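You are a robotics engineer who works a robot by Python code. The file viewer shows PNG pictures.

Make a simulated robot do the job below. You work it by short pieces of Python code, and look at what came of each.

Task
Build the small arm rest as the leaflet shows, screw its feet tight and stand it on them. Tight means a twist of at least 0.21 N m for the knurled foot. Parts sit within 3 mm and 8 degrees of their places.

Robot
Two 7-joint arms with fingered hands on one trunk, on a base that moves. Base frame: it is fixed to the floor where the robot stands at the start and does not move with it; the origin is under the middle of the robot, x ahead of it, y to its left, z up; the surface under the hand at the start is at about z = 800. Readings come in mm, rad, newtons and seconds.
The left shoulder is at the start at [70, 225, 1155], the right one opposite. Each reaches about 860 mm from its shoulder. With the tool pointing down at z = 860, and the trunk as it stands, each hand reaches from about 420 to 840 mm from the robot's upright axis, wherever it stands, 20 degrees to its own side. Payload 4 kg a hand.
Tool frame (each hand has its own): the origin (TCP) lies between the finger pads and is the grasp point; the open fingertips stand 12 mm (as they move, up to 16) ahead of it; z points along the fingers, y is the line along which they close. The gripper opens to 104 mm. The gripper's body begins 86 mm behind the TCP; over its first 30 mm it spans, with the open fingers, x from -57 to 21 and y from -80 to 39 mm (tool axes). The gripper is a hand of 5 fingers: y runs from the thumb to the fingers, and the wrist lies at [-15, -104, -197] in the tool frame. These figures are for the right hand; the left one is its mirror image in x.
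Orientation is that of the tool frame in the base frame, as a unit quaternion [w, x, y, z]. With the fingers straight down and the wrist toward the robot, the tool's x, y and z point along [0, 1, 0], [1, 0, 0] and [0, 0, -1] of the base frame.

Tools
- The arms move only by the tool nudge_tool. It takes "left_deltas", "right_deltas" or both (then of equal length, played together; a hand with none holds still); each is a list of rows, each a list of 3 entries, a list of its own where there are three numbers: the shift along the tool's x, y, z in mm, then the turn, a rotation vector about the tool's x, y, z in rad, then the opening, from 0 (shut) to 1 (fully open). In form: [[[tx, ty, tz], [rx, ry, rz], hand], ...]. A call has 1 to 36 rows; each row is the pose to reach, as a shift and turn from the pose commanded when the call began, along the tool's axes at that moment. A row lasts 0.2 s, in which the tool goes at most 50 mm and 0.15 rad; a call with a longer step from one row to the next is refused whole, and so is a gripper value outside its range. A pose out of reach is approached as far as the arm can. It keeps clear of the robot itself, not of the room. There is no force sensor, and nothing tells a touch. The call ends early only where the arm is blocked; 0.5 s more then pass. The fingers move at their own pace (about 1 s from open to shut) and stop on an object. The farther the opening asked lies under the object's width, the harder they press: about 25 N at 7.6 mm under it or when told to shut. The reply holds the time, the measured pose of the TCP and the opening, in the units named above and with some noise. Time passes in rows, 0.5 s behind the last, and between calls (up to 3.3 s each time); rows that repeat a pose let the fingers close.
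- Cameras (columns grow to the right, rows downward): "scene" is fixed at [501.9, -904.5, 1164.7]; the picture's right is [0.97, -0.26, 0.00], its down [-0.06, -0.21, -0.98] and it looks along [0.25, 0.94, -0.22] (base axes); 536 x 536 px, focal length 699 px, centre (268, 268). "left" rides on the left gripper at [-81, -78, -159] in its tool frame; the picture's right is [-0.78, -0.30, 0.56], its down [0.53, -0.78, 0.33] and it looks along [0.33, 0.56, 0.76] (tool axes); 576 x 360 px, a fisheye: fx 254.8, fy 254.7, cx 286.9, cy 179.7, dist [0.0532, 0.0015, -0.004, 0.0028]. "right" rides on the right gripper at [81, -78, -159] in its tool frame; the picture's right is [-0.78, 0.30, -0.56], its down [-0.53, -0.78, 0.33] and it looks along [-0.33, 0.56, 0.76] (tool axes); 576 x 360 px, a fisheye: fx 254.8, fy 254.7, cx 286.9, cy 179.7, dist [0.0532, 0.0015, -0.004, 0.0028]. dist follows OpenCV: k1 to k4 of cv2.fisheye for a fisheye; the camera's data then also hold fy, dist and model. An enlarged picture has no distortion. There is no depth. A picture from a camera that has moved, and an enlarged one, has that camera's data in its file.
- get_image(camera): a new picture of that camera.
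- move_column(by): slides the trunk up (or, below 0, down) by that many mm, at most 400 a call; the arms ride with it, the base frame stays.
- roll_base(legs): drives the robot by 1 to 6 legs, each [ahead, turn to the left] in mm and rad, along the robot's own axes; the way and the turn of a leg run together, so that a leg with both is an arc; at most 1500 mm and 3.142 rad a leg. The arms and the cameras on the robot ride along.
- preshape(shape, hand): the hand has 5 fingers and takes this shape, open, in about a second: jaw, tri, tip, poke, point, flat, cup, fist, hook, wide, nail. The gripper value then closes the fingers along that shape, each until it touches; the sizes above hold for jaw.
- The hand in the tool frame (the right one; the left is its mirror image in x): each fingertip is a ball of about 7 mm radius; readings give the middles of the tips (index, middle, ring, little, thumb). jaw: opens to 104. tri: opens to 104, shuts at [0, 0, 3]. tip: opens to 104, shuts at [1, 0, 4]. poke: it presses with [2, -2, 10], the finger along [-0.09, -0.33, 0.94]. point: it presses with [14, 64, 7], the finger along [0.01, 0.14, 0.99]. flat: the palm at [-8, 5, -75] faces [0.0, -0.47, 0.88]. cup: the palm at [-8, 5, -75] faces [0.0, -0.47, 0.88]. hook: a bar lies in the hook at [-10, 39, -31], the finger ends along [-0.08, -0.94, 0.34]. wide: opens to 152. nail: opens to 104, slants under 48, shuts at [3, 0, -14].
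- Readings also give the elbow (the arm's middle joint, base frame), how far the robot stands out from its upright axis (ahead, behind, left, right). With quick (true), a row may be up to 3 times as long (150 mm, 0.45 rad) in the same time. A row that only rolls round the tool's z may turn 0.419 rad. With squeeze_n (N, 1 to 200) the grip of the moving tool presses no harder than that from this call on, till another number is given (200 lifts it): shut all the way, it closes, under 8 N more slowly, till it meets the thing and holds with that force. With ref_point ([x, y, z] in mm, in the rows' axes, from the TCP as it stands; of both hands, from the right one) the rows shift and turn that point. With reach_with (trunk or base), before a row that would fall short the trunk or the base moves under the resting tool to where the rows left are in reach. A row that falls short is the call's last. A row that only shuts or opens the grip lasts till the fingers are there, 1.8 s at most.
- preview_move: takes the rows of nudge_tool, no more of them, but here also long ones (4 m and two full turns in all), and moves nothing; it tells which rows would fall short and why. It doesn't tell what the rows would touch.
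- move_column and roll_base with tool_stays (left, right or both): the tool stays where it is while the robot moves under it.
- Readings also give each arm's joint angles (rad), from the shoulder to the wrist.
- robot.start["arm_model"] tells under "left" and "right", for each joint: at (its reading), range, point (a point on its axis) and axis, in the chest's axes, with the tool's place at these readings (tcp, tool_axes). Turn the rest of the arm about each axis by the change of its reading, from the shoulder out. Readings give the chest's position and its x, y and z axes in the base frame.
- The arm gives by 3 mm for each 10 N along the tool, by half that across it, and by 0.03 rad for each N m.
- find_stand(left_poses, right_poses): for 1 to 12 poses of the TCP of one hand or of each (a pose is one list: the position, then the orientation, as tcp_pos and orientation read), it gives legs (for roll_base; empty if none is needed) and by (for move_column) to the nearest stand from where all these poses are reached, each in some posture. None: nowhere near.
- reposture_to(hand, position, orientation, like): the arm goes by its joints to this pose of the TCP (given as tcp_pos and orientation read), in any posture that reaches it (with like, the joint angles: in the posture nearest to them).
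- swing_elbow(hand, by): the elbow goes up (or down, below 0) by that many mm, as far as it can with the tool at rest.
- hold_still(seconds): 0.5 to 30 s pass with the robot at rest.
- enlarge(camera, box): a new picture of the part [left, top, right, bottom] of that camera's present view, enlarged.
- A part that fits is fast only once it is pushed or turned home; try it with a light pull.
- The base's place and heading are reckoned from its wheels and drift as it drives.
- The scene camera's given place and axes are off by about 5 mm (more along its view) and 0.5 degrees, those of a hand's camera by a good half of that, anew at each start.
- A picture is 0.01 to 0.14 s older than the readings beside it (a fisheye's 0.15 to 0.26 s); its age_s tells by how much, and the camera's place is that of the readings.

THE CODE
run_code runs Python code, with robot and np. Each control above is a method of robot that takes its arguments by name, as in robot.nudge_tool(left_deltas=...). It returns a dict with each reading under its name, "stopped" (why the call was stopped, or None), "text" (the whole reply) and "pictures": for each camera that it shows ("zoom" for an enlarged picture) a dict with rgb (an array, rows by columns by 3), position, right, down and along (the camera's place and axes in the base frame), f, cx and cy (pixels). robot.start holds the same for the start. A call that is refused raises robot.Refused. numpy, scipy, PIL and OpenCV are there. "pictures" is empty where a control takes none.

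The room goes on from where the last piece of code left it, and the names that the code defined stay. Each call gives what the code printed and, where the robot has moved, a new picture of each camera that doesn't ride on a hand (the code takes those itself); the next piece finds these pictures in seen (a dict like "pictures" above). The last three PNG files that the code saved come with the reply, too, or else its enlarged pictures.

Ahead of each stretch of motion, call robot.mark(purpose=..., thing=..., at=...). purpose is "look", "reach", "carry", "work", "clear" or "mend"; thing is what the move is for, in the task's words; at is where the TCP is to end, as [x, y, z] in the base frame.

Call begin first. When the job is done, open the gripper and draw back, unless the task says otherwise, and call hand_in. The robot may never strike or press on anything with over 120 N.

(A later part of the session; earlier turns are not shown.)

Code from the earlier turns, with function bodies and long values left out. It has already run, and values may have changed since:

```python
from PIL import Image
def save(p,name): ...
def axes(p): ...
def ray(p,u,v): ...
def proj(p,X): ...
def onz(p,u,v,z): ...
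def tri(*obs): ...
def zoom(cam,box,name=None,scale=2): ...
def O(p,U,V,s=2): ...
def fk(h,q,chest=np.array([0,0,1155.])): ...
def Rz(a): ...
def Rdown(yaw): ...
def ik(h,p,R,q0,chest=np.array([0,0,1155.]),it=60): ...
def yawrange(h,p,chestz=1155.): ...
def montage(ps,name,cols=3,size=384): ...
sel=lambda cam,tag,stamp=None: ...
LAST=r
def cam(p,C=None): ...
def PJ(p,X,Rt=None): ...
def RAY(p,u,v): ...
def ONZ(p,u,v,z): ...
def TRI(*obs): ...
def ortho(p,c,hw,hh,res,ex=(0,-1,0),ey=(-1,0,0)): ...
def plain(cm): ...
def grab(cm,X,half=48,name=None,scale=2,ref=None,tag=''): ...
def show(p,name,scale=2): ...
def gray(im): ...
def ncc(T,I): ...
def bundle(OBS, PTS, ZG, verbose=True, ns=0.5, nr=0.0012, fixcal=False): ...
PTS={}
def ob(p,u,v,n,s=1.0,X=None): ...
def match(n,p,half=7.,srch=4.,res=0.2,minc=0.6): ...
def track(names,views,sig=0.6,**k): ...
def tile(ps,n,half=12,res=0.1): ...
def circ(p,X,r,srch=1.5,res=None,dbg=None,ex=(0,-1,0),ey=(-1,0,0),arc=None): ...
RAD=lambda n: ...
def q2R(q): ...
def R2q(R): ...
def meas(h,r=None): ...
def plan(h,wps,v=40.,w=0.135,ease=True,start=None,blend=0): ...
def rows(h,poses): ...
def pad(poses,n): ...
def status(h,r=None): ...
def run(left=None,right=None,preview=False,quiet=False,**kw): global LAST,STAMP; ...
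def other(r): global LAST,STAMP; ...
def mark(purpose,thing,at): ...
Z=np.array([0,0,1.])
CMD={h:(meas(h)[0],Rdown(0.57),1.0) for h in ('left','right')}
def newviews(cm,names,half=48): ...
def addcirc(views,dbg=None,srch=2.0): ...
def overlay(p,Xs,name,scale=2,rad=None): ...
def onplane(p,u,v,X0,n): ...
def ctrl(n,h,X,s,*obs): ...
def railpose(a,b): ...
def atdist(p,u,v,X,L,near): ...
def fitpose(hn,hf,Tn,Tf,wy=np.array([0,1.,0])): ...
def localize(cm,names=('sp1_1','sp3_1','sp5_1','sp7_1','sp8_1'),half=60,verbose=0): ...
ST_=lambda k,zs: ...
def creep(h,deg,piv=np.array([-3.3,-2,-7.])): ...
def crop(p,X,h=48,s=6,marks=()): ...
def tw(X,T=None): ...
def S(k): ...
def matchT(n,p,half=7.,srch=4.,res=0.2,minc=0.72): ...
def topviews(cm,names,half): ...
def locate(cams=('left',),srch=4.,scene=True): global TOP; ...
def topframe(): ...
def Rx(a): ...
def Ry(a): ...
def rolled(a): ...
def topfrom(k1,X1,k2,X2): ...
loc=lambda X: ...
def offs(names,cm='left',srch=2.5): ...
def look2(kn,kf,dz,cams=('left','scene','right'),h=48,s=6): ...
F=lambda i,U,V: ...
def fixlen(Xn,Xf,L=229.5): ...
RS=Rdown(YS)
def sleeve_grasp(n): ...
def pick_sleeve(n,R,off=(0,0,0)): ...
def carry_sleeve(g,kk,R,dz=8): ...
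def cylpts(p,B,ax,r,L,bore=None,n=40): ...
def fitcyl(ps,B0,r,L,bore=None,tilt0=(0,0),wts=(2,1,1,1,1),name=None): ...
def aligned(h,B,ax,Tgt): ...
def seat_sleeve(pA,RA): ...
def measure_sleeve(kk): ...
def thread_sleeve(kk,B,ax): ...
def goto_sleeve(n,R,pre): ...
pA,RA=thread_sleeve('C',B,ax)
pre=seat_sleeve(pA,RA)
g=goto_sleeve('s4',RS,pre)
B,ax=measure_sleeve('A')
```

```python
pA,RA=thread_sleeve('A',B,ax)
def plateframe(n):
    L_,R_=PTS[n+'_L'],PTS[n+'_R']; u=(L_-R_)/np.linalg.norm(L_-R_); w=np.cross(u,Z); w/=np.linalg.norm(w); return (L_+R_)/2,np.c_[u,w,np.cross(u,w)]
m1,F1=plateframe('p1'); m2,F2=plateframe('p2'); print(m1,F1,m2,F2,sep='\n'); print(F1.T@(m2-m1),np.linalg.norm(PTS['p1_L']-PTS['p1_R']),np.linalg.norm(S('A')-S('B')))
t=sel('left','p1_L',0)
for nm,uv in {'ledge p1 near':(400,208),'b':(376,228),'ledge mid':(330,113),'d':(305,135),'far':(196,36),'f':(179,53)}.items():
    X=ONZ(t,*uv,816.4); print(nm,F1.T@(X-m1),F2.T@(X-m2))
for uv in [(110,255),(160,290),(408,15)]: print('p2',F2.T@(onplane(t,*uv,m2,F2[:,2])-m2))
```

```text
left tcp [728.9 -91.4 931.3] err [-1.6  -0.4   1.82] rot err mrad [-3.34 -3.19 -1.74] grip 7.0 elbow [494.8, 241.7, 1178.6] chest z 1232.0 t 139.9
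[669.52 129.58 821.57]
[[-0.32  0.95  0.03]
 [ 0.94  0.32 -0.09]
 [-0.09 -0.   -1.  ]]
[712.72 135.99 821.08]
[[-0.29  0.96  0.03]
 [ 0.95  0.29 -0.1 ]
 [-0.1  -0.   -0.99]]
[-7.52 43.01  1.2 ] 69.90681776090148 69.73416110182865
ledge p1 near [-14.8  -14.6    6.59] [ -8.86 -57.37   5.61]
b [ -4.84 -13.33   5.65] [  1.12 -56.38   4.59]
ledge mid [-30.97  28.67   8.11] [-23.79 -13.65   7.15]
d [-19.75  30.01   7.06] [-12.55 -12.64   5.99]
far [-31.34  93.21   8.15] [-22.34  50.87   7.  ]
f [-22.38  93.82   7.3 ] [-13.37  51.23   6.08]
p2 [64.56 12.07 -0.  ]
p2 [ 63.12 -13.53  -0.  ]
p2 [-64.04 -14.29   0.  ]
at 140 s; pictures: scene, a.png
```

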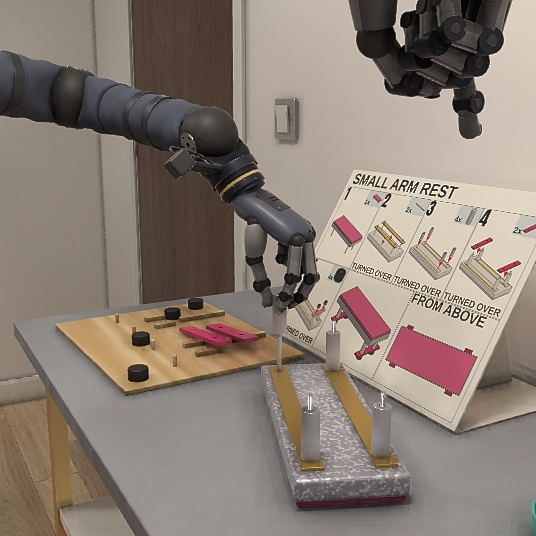

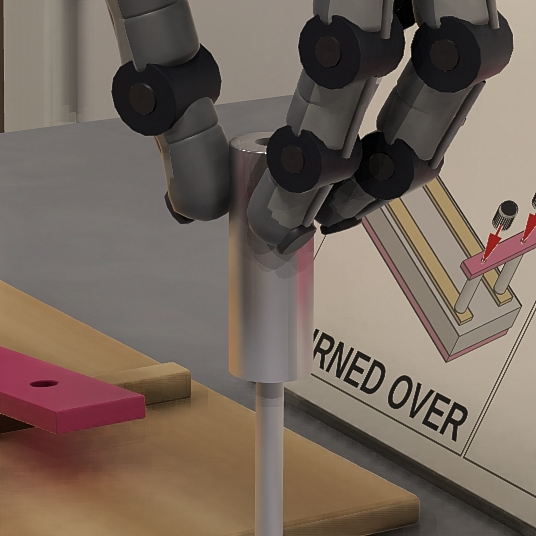

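```python
pre=seat_sleeve(pA,RA)
axis,acr,yawT=topframe()
Rpl=Rdown(yawT-90)@Rx(-2)
mCD=(S('C')+S('D'))/2; mAB=(S('A')+S('B'))/2
def pv(h,poses,start=None):
    P_=[(np.array(p,float),R,1.0) for p,R in poses]; r=robot.preview_move(**{h+'_deltas':rows(h,P_)}); print(r['text'].split('\n')[0])
G1=F1@Rx(-2); G2=F2@Rx(-2)
pv('left',[(m1+100*Z,G1),(m1,G1),(m1+100*Z,G1),(mAB+30*Z,Rpl),(mAB-8*Z,Rpl)])
pv('left',[(m1+100*Z,G1),(mCD+30*Z+[-60,60,0],Rdown(-60)),(mCD+15*Z,Rpl),(mCD-8*Z,Rpl)])
pv('right',[(m1+[0,-200,200],G1),(m1+80*Z,G1),(m1,G1)])
```

```text
left tcp [730.3 -91.8 880.5] err [-0.2  -0.8   1.52] rot err mrad [-2.37 -0.53 -1.71] grip 6.5 elbow [492.0, 233.9, 1153.9] chest z 1238.8 t 141.4
every row is in reach
every row is in reach
right hand would fall short: row 1, 2, 3 (row 1: the arm would meet the other arm; short by 32.0 mm and 0.0 rad; no clear posture reaches the last pose from here; it does with the tool turned by [0.489, 0.175, 0.017] rad about the base axes; with reach_with the robot looks for a place from which the rows are in reach)
at 141 s; pictures: scene
```

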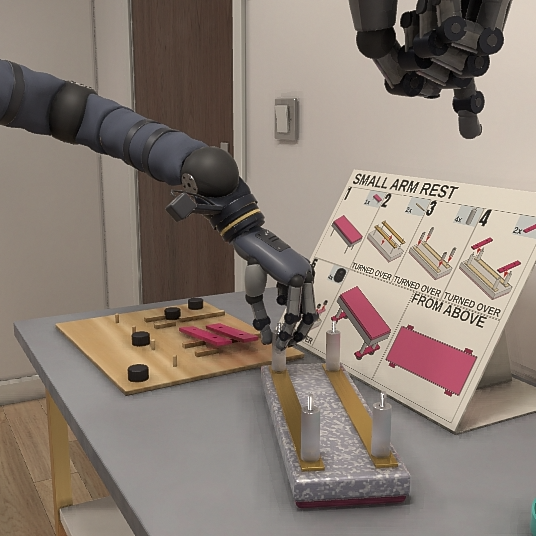

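```python
def plate_grasp(m,F_,bias): return m+F_@[4,bias,3.0-3.5]
gp=plate_grasp(m1,F1,-1.9)
p_=pre[-1][0]; up=p_.copy(); up[2]=922
run(left=pre+plan('left',[(up,None,None,24)],start=pre[-1],ease=False),quiet=True,squeeze_n=8)
mark('reach','first pink plate',gp)
Lp=plan('left',[(up+[-15,60,8],Rdown(-15),None),(gp+[0,-15,70],G1,30/104),(gp+26*Z,None,None,22)],blend=0.8)
r=run(left=Lp+[Lp[-1]]); print(r['left_fingertips'])
o=offs(['p1_L','p1_R','p2_L','p2_R']); e_=meas('left')[0]-CMD['left'][0]; print(o,o-e_)
grab('scene',gp+10*Z,50,'a.png'); grab('left',gp,90,'b.png');
```

```text
left tcp [664.9 133.1 849.2] err [-1.54  0.3   1.51] rot err mrad [-3.41  0.7  -3.96] grip 30.2 elbow [364.0, 351.4, 1153.4] chest z 1235.2 t 145.9
[[-8.5, 21.9, 4.2], [8.9, 22.3, 4.0], [24.8, -6.4, -55.1], [36.0, -8.0, -61.5], [0.1, -23.7, 3.4]]
p1_L [ 0.03 -0.39]; p1_R [-0.49  0.27]; p2_L [-0.69 -1.95]; p2_R [-1.13  0.07]; 
[-0.59 -0.16  0.  ] [ 0.95 -0.46 -1.51]
at 146 s; pictures: scene, a.png, b.png
```

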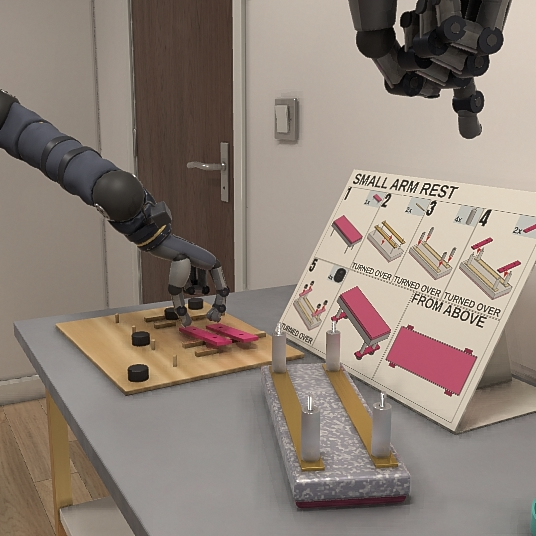

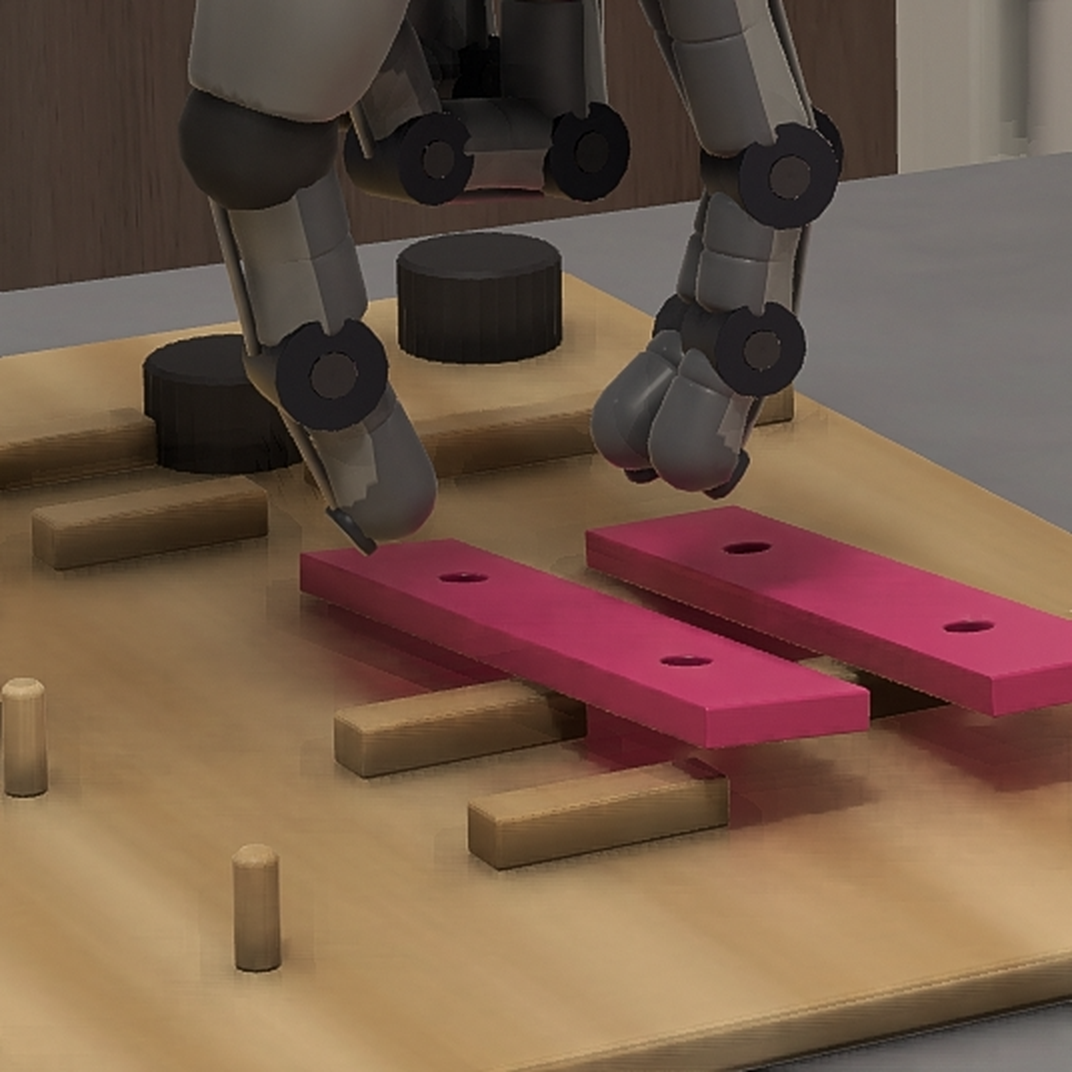

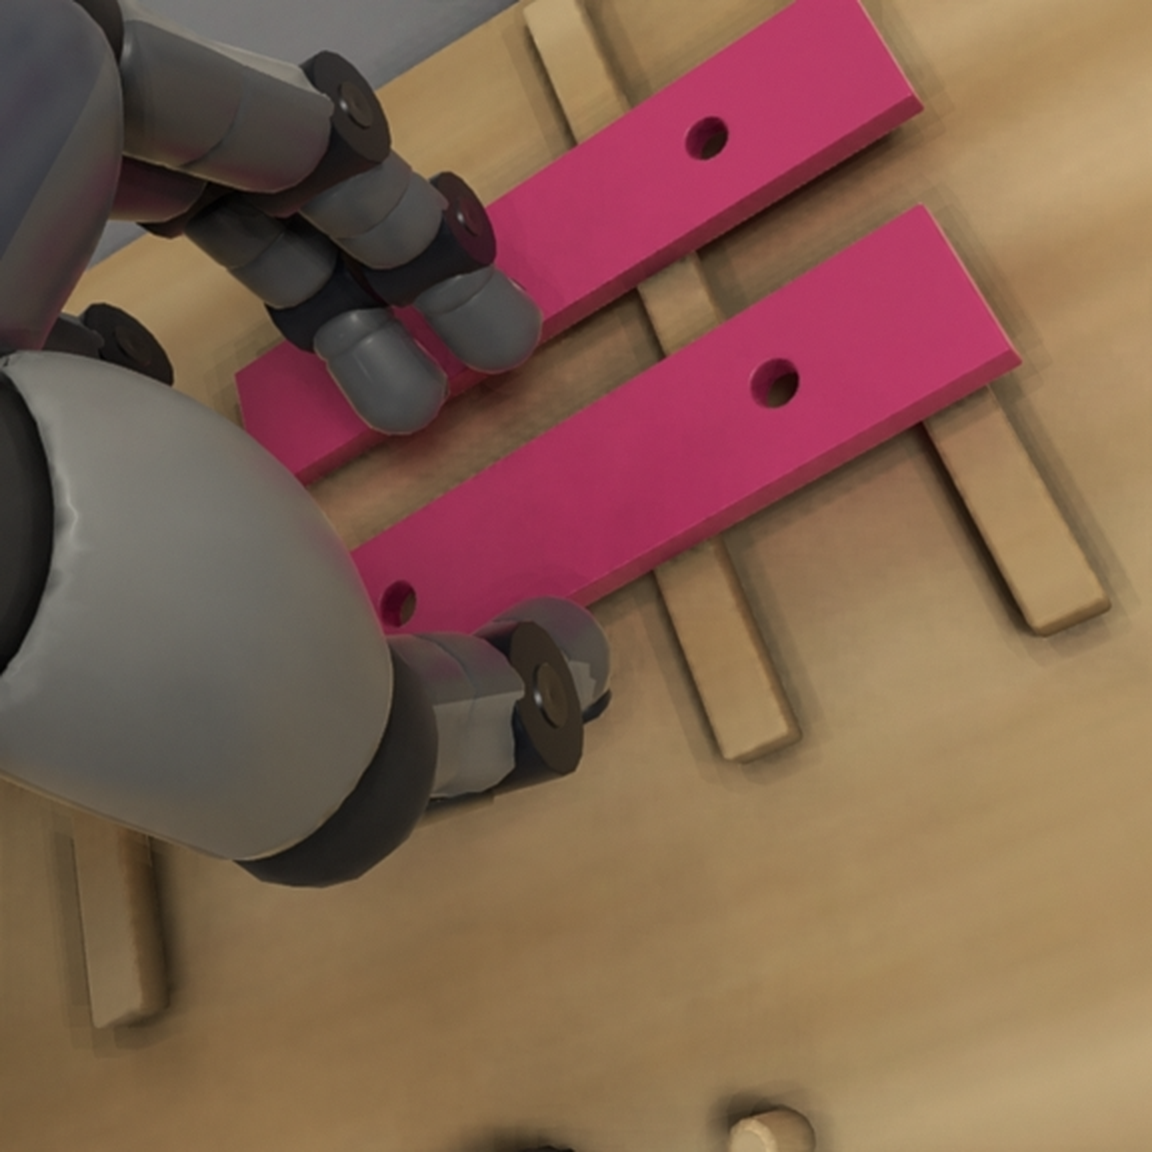

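```python
gp1=gp+[1.1,-0.2,-1.2]
Lp=plan('left',[(gp1+8*Z,None,None,9),(gp1,None,None,4)],ease=False)
r=run(left=Lp+[Lp[-1]]); 
tp,tR=meas('left'); print([F1.T@(tp+tR@np.array(r['left_fingertips'][i])-m1) for i in (0,1,4)])
grab('scene',gp,45,'a.png'); grab('left',gp,70,'b.png',1.5);
```

```text
left tcp [667.1 132.4 823.1] err [-0.44 -0.2   2.61] rot err mrad [-1.79 -0.46 -3.86] grip 29.8 elbow [368.6, 345.9, 1141.4] chest z 1235.7 t 147.6
[array([-5.31, 20.6 ,  1.58]), array([12.09, 21.06,  1.4 ]), array([  3.46, -24.97,   2.37])]
at 148 s; pictures: scene, a.png, b.png
```

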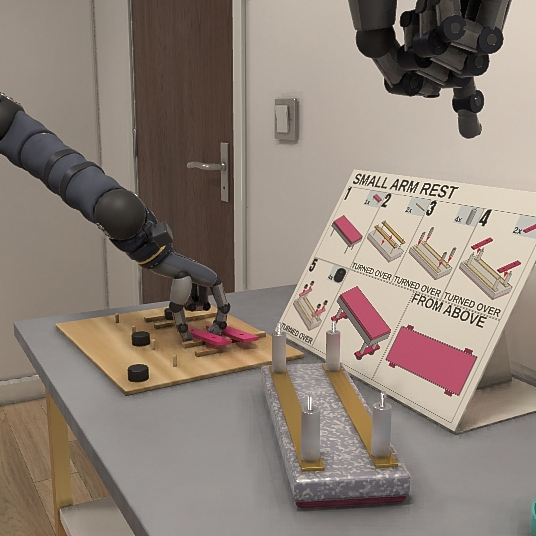

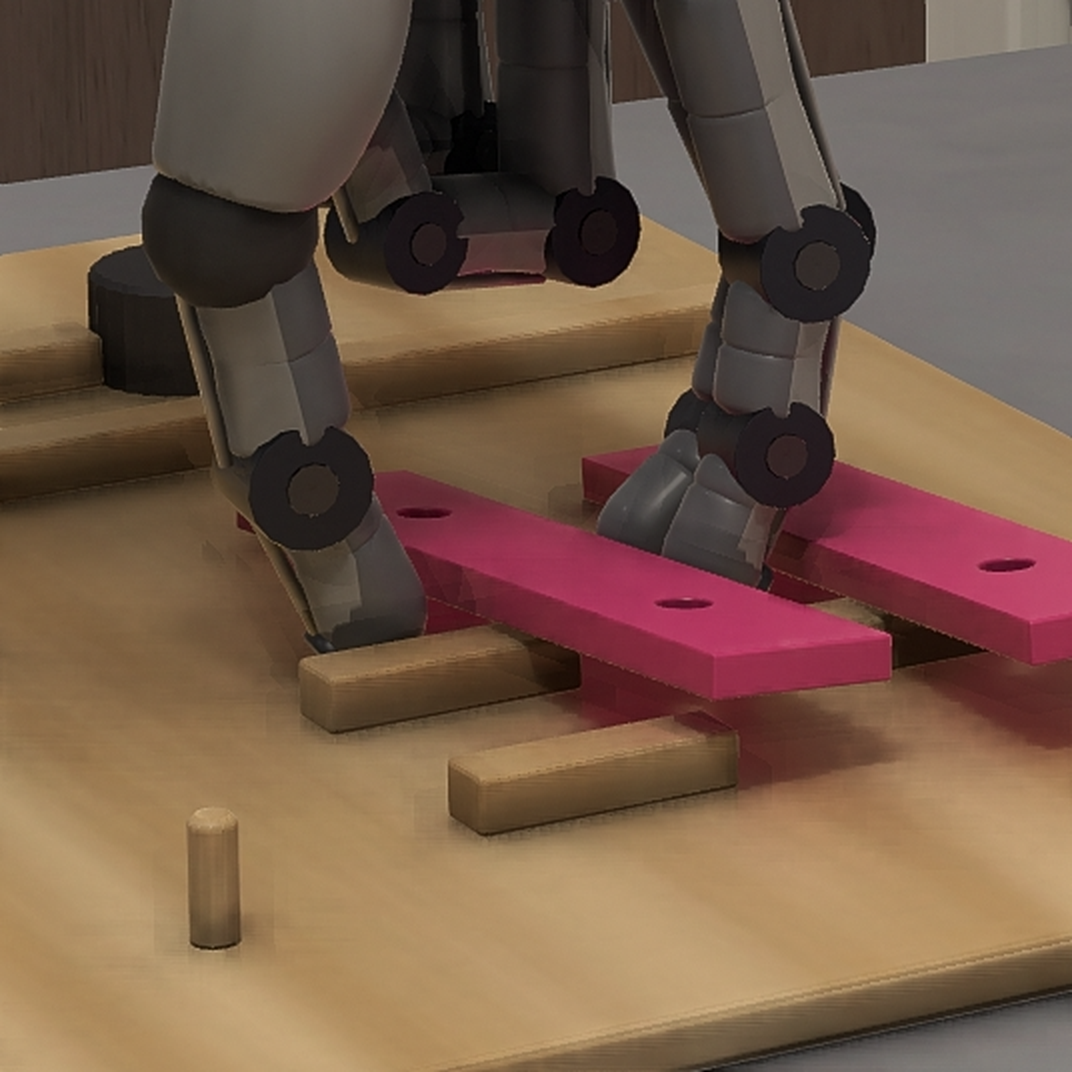

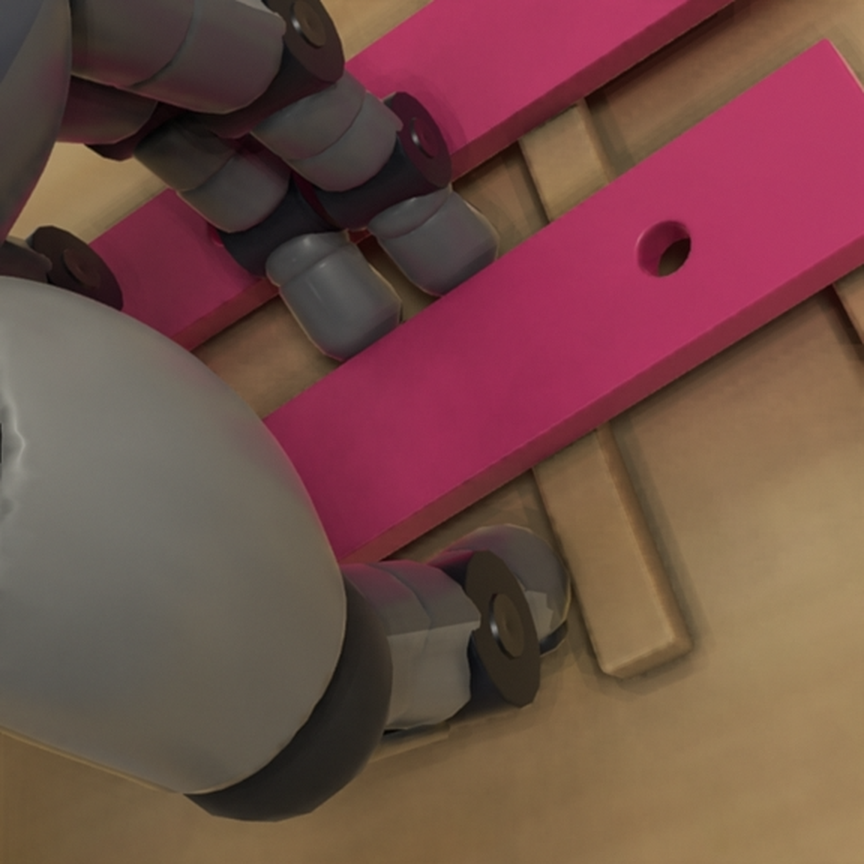

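```python
import inspect
print(status('left')); print(status('right'))
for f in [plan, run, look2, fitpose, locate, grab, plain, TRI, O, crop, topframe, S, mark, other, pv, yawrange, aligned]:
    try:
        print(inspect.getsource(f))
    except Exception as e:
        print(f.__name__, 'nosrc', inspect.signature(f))
print(CMD['left'])
print(m1,F1,G1,gp1)
print(mAB,mCD,Rpl)
```

```text
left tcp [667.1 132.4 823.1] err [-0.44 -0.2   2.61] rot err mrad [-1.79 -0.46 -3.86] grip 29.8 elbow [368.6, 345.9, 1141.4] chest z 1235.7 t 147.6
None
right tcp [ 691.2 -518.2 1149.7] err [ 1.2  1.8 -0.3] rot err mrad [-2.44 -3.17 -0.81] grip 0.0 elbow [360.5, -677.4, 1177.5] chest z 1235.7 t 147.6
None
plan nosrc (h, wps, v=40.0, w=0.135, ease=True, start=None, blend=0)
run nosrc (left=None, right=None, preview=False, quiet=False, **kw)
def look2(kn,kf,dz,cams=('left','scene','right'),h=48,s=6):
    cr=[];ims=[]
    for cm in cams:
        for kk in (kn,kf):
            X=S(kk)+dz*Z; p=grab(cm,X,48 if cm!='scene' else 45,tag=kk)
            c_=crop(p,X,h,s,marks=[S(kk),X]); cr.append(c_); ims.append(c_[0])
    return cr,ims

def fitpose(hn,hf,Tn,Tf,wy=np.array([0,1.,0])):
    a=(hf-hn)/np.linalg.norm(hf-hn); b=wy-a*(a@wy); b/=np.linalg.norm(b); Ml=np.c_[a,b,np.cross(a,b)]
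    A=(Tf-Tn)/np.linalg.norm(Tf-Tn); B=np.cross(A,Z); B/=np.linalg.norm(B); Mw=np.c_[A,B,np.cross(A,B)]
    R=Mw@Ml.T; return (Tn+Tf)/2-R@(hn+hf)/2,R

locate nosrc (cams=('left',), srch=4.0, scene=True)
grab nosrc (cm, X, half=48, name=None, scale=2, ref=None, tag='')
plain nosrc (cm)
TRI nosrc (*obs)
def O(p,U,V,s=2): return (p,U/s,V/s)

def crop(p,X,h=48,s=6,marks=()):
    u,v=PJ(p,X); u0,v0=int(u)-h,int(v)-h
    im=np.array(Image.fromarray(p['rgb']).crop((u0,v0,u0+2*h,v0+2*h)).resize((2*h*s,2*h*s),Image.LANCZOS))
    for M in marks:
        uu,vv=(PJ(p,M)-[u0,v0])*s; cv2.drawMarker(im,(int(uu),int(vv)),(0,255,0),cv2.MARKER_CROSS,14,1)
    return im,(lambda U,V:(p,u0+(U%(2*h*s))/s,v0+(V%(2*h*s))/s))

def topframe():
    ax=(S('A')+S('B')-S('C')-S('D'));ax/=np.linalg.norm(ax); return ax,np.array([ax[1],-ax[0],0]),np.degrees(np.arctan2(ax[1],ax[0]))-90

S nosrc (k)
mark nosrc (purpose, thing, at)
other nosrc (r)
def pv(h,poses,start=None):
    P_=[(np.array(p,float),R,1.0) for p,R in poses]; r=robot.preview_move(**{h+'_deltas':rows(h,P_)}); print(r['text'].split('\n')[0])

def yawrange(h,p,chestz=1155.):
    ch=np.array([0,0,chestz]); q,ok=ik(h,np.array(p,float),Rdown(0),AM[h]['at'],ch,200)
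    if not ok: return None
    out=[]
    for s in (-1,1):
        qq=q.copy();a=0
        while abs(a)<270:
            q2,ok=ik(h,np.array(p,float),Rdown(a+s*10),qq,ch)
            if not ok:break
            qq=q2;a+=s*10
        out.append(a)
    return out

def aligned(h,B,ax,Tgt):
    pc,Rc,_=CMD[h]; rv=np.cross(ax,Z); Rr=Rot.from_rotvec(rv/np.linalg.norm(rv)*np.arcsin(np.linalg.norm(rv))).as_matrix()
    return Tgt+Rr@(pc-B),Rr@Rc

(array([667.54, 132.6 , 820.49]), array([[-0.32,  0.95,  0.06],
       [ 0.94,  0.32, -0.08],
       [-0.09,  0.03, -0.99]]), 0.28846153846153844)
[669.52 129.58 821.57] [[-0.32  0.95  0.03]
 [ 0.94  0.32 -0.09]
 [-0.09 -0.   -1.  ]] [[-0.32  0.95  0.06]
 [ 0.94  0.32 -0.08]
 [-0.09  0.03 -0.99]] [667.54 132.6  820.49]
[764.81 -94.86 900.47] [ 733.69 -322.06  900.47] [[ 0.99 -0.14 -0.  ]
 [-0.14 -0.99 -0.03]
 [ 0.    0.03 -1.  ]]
at 148 s; pictures: none, as the robot has not moved
```

```python
pl=plain('left'); ps=plain('scene'); pr=plain('right')
print(type(pl), pl.keys() if isinstance(pl,dict) else None)
Image.fromarray(pl['rgb']).resize((1152,720),Image.LANCZOS).save('l.png')
Image.fromarray(ps['rgb']).resize((1072,1072),Image.LANCZOS).save('s.png')
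Image.fromarray(pr['rgb']).resize((1152,720),Image.LANCZOS).save('r.png')
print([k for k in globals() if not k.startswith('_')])
```

```text
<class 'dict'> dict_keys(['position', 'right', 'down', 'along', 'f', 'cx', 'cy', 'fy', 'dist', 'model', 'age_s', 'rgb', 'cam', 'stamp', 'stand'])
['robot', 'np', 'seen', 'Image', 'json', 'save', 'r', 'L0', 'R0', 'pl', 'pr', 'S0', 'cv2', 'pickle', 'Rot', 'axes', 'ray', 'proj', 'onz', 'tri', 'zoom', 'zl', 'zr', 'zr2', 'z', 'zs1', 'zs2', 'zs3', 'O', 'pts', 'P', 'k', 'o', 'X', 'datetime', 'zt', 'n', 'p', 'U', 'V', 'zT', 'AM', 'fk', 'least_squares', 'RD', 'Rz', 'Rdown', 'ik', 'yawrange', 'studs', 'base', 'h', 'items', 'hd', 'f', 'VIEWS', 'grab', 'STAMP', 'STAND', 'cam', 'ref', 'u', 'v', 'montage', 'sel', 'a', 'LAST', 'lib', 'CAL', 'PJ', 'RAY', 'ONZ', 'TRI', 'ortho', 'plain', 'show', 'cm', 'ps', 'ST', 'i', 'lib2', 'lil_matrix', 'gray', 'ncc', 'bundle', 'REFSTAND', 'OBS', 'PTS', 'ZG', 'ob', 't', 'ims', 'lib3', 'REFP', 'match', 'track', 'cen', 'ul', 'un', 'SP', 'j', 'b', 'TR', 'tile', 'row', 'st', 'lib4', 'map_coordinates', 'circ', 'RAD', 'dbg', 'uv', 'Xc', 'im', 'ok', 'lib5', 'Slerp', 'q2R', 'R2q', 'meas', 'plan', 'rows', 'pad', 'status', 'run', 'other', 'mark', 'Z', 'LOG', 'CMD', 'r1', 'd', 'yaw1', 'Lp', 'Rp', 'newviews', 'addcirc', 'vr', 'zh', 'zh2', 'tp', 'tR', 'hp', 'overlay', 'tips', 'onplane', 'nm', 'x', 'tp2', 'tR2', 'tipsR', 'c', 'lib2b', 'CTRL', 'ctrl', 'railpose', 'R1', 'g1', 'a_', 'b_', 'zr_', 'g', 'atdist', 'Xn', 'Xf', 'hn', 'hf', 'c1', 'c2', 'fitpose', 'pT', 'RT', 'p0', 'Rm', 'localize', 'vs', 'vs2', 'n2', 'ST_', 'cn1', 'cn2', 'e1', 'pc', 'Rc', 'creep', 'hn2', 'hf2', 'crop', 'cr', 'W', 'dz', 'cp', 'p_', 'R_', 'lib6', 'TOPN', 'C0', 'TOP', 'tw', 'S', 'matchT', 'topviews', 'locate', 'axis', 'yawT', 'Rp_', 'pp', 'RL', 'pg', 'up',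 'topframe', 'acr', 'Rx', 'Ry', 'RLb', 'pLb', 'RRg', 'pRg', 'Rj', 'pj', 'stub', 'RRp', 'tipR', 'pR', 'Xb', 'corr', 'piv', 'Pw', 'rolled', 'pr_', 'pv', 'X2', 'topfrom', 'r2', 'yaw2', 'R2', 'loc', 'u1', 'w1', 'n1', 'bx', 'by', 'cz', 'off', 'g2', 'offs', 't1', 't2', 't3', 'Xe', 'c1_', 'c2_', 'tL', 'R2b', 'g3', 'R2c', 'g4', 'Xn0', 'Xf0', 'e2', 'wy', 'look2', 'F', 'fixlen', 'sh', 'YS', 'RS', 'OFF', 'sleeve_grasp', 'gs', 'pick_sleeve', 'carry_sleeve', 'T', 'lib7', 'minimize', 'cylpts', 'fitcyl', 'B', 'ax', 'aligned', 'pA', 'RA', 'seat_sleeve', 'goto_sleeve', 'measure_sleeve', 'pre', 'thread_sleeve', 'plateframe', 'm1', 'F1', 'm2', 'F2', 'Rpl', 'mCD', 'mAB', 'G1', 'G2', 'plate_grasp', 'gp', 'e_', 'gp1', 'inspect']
at 148 s; pictures: l.png, s.png, r.png
```

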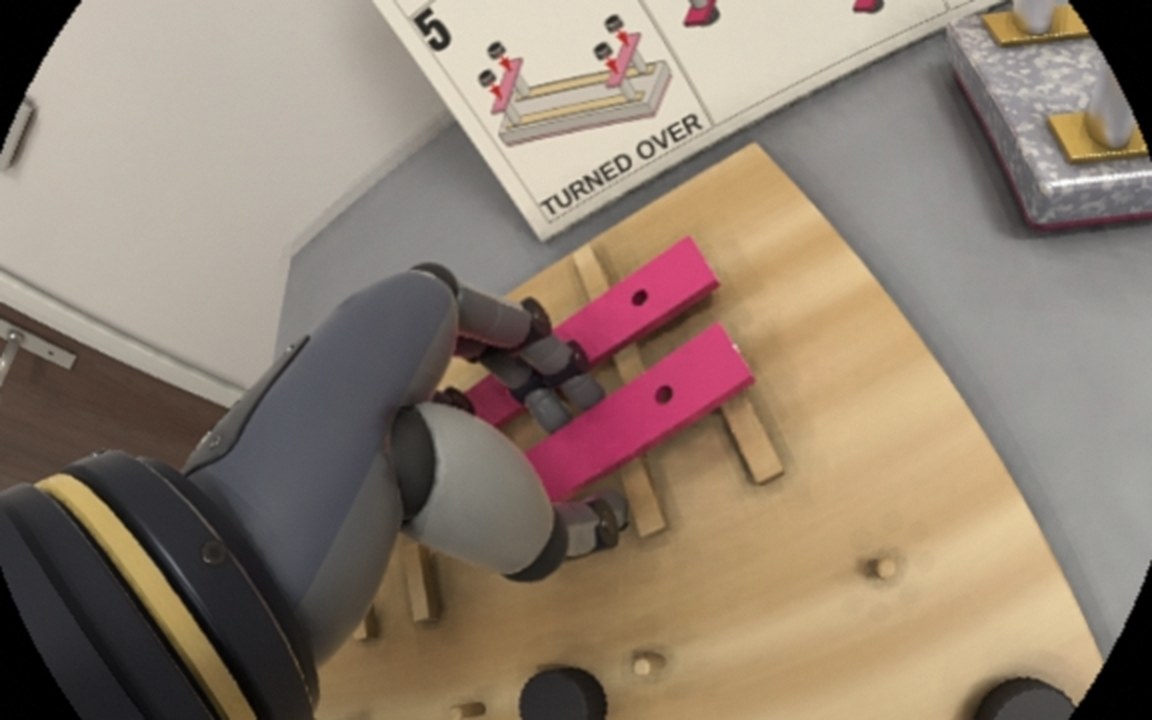

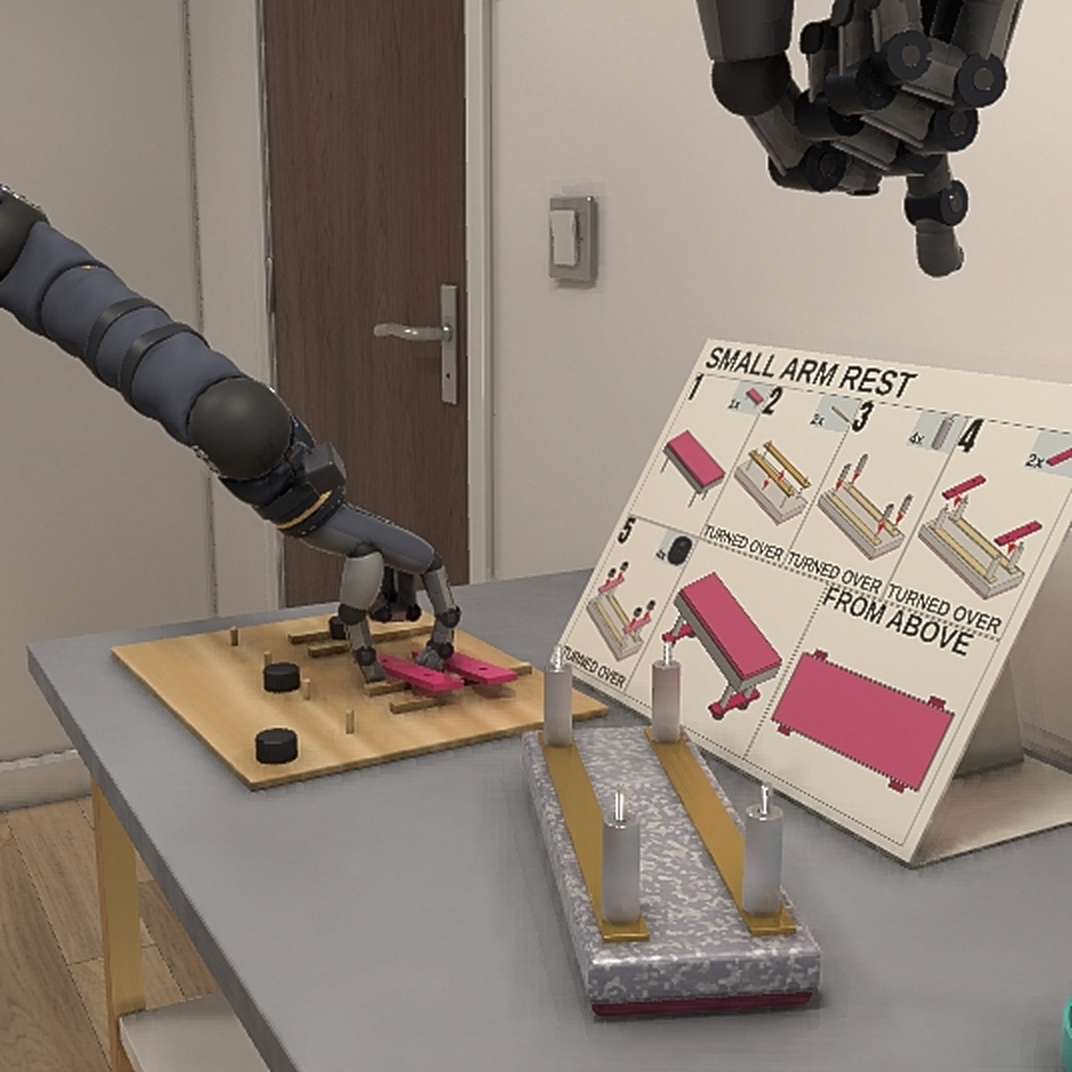

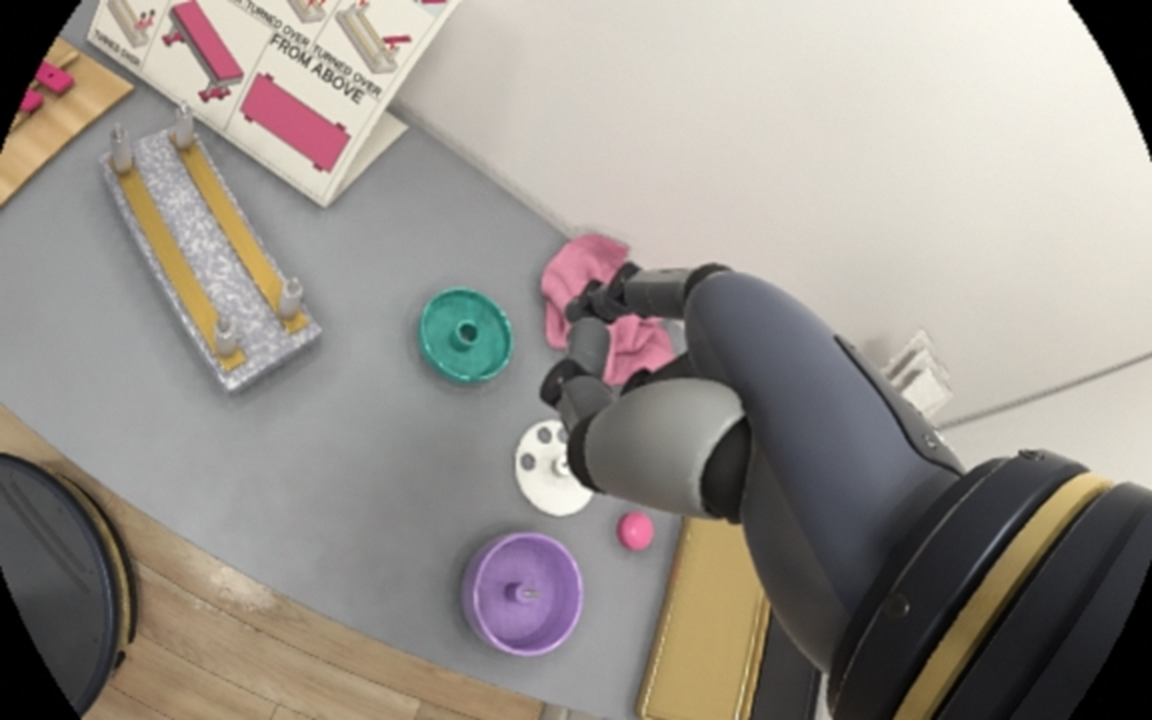

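```python
pc,Rc,g=CMD['left']
mark('reach','pink cross plate',pc)
p_=pc+Rc[:,2]*1.2
run(left=[(p_,Rc,g),(p_,Rc,g),(p_,Rc,0.0),(p_,Rc,0.0)],squeeze_n=10)
pl=plain('left')
p=grab('left',m1,70,name='a.png',scale=2)
p2=grab('scene',m1,60,name='b.png',scale=2)
print(LAST['text'] if 'text' in LAST else LAST.keys())
```

```text
left tcp [668.  132.8 821.2] err [0.39 0.29 1.9 ] rot err mrad [ 0.55  2.78 -3.92] grip 21.7 elbow [368.4, 344.8, 1143.5] chest z 1235.6 t 149.1
time_s: 149.1
left_tcp_pos: [668.0, 132.8, 821.2]
left_orientation: [0.047, 0.585, 0.81, -0.014]
left_grip_width: 21.7
left_shape: tri
left_fingertips: [[-9.4, 15.5, 3.3], [9.7, 17.0, 3.7], [25.1, -7.0, -58.9], [35.9, -7.9, -65.0], [2.0, -19.4, 2.8]]
left_joint angles: [1.026, 1.051, -1.625, 1.894, 0.365, -0.991, 1.655]
left_elbow: [368.4, 344.8, 1143.5]
right_tcp_pos: [691.0, -518.3, 1149.7]
right_orientation: [0.002, 0.609, 0.793, 0.0]
right_grip_width: 0.0
right_shape: point
right_fingertips: [[14.3, 63.4, 0.1], [-10.3, -6.5, -57.0], [-25.0, -9.5, -63.4], [-37.3, -10.5, -67.2], [17.9, 30.1, -26.7]]
right_joint angles: [1.045, 1.133, -0.52, 1.81, 1.302, -1.538, 0.225]
right_elbow: [360.5, -677.4, 1177.5]
left joints allow a turn about the tool's z of: [0.873, -2.094]
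trunk travel left (down, up): [-730.0, 210.0]
robot x, y, heading: [146.7, -157.1, 0.01]
stands out: [605.0, 270.0, 570.0, 596.0]
chest position: [148.9, -159.2, 1235.6]
chest axes: [[1.0, 0.0092, -0.0001], [-0.0092, 1.0, 0.0001], [0.0001, -0.0001, 1.0]]
at 149 s; pictures: scene, a.png, b.png
```

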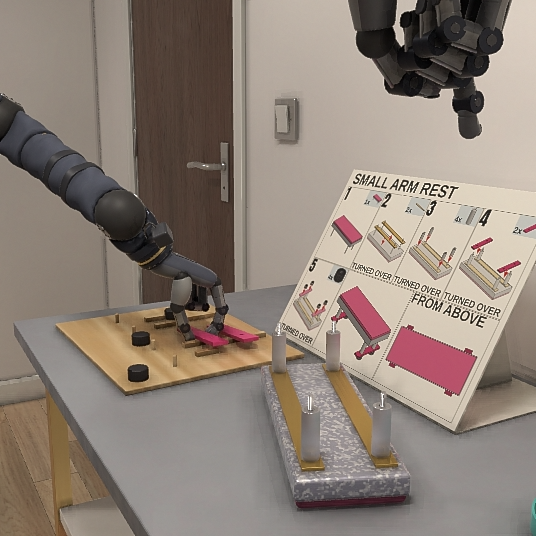

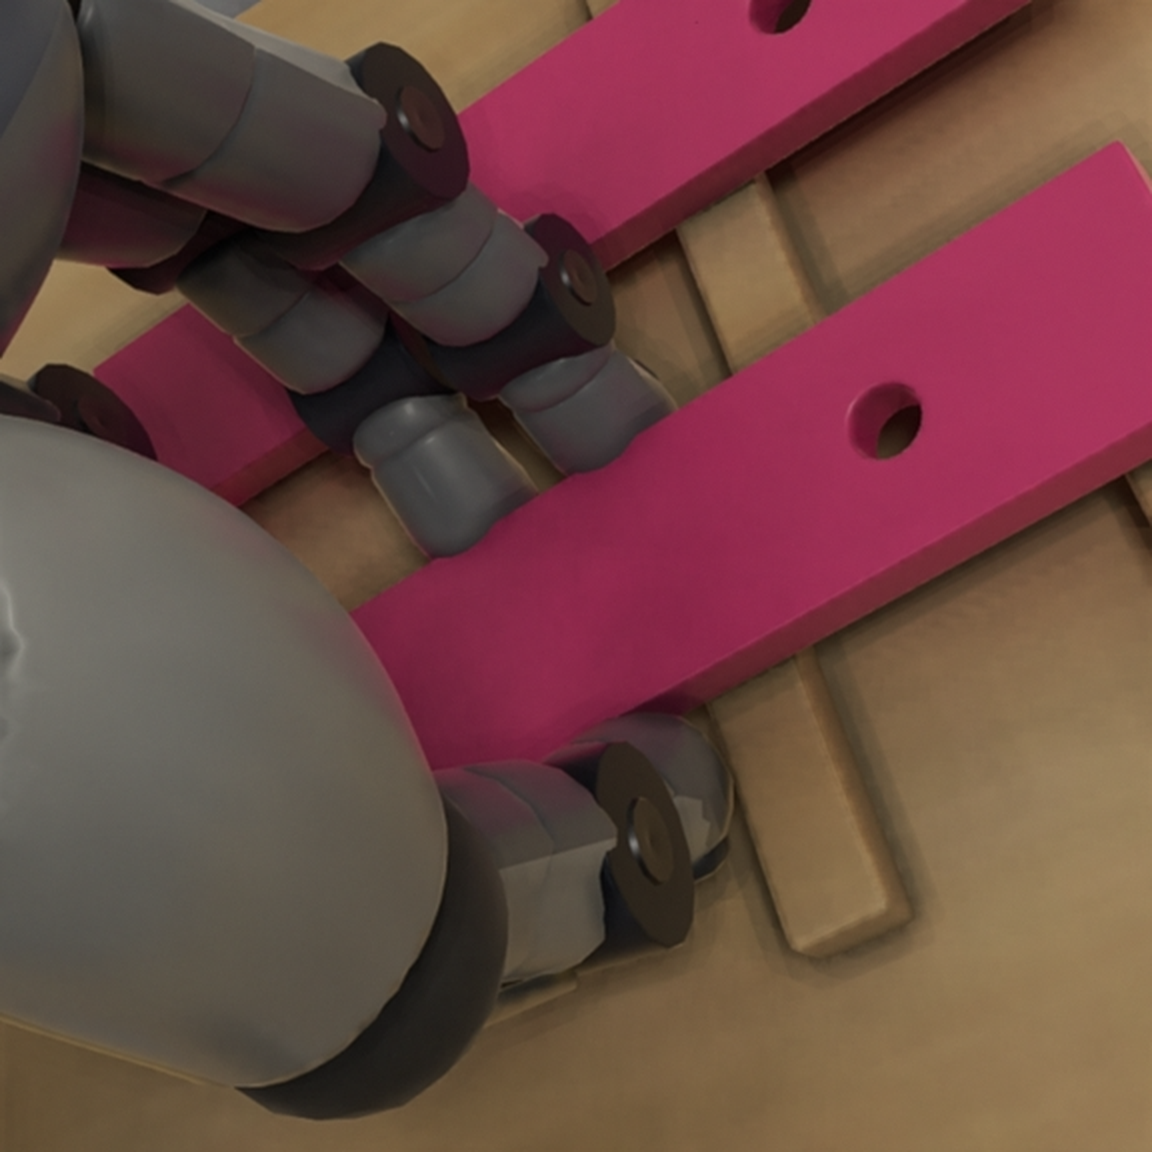

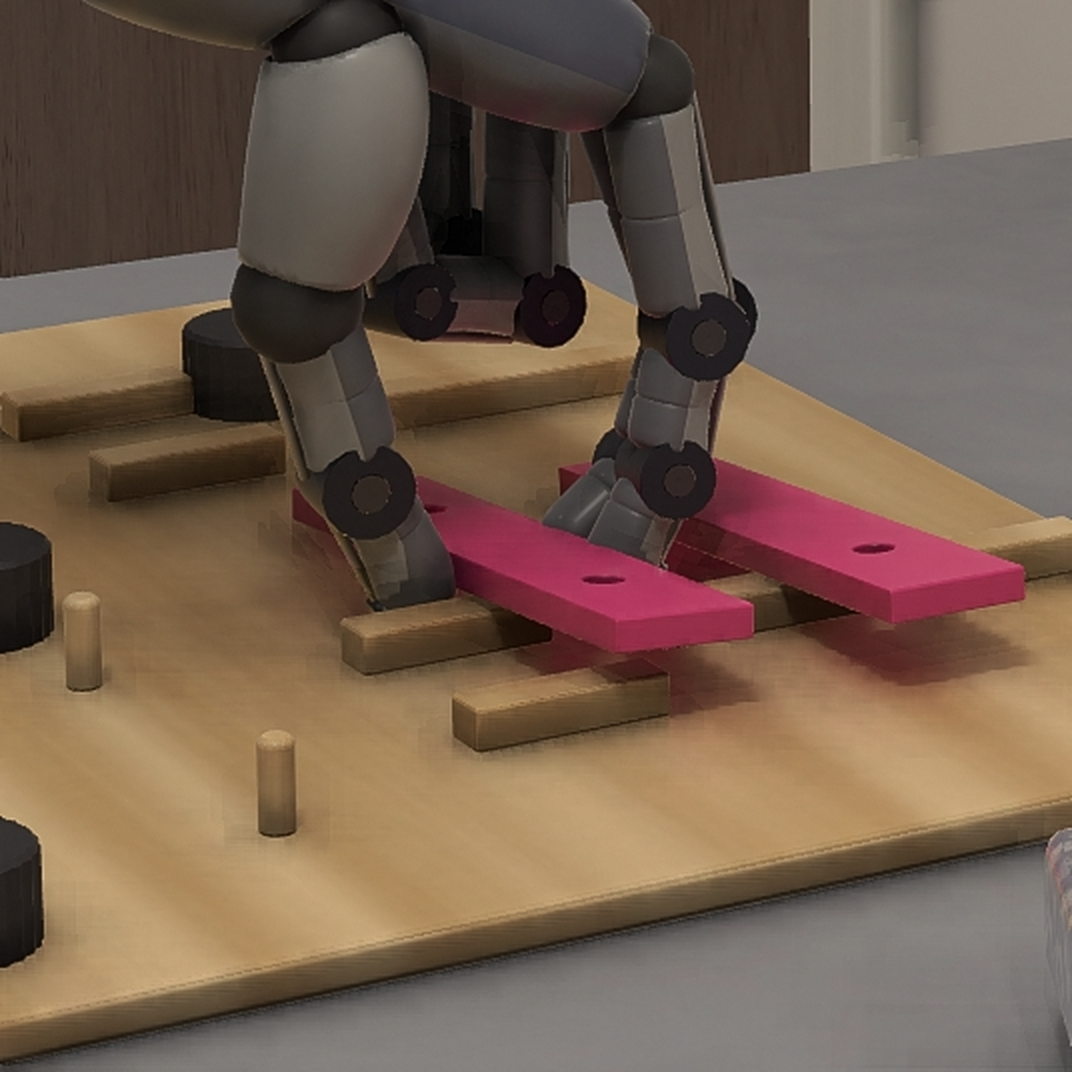

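```python
pc,Rc,g=CMD['left']
mark('carry','pink cross plate',mCD+Z*12)
P_=plan('left',[(pc+Z*15,Rc,0.0,8),(pc+Z*75,Rc,0.0,25)],ease=False)
P_.append(P_[-1])
run(left=P_)
tp,tR=meas('left')[:2]
p=grab('left',tp,70,name='a.png',scale=2)
p2=grab('scene',tp,60,name='b.png',scale=2)
print(LAST['left_fingertips'])
```

```text
left tcp [667.4 131.8 896.8] err [-0.21 -0.71  2.5 ] rot err mrad [-0.26 -1.6  -2.15] grip 19.7 elbow [356.0, 358.1, 1166.7] chest z 1235.6 t 150.7
[[-9.4, 15.5, 3.3], [8.3, 16.5, 3.8], [25.1, -3.4, -66.2], [37.6, -6.1, -69.6], [2.0, -19.4, 2.8]]
at 151 s; pictures: scene, a.png, b.png
```

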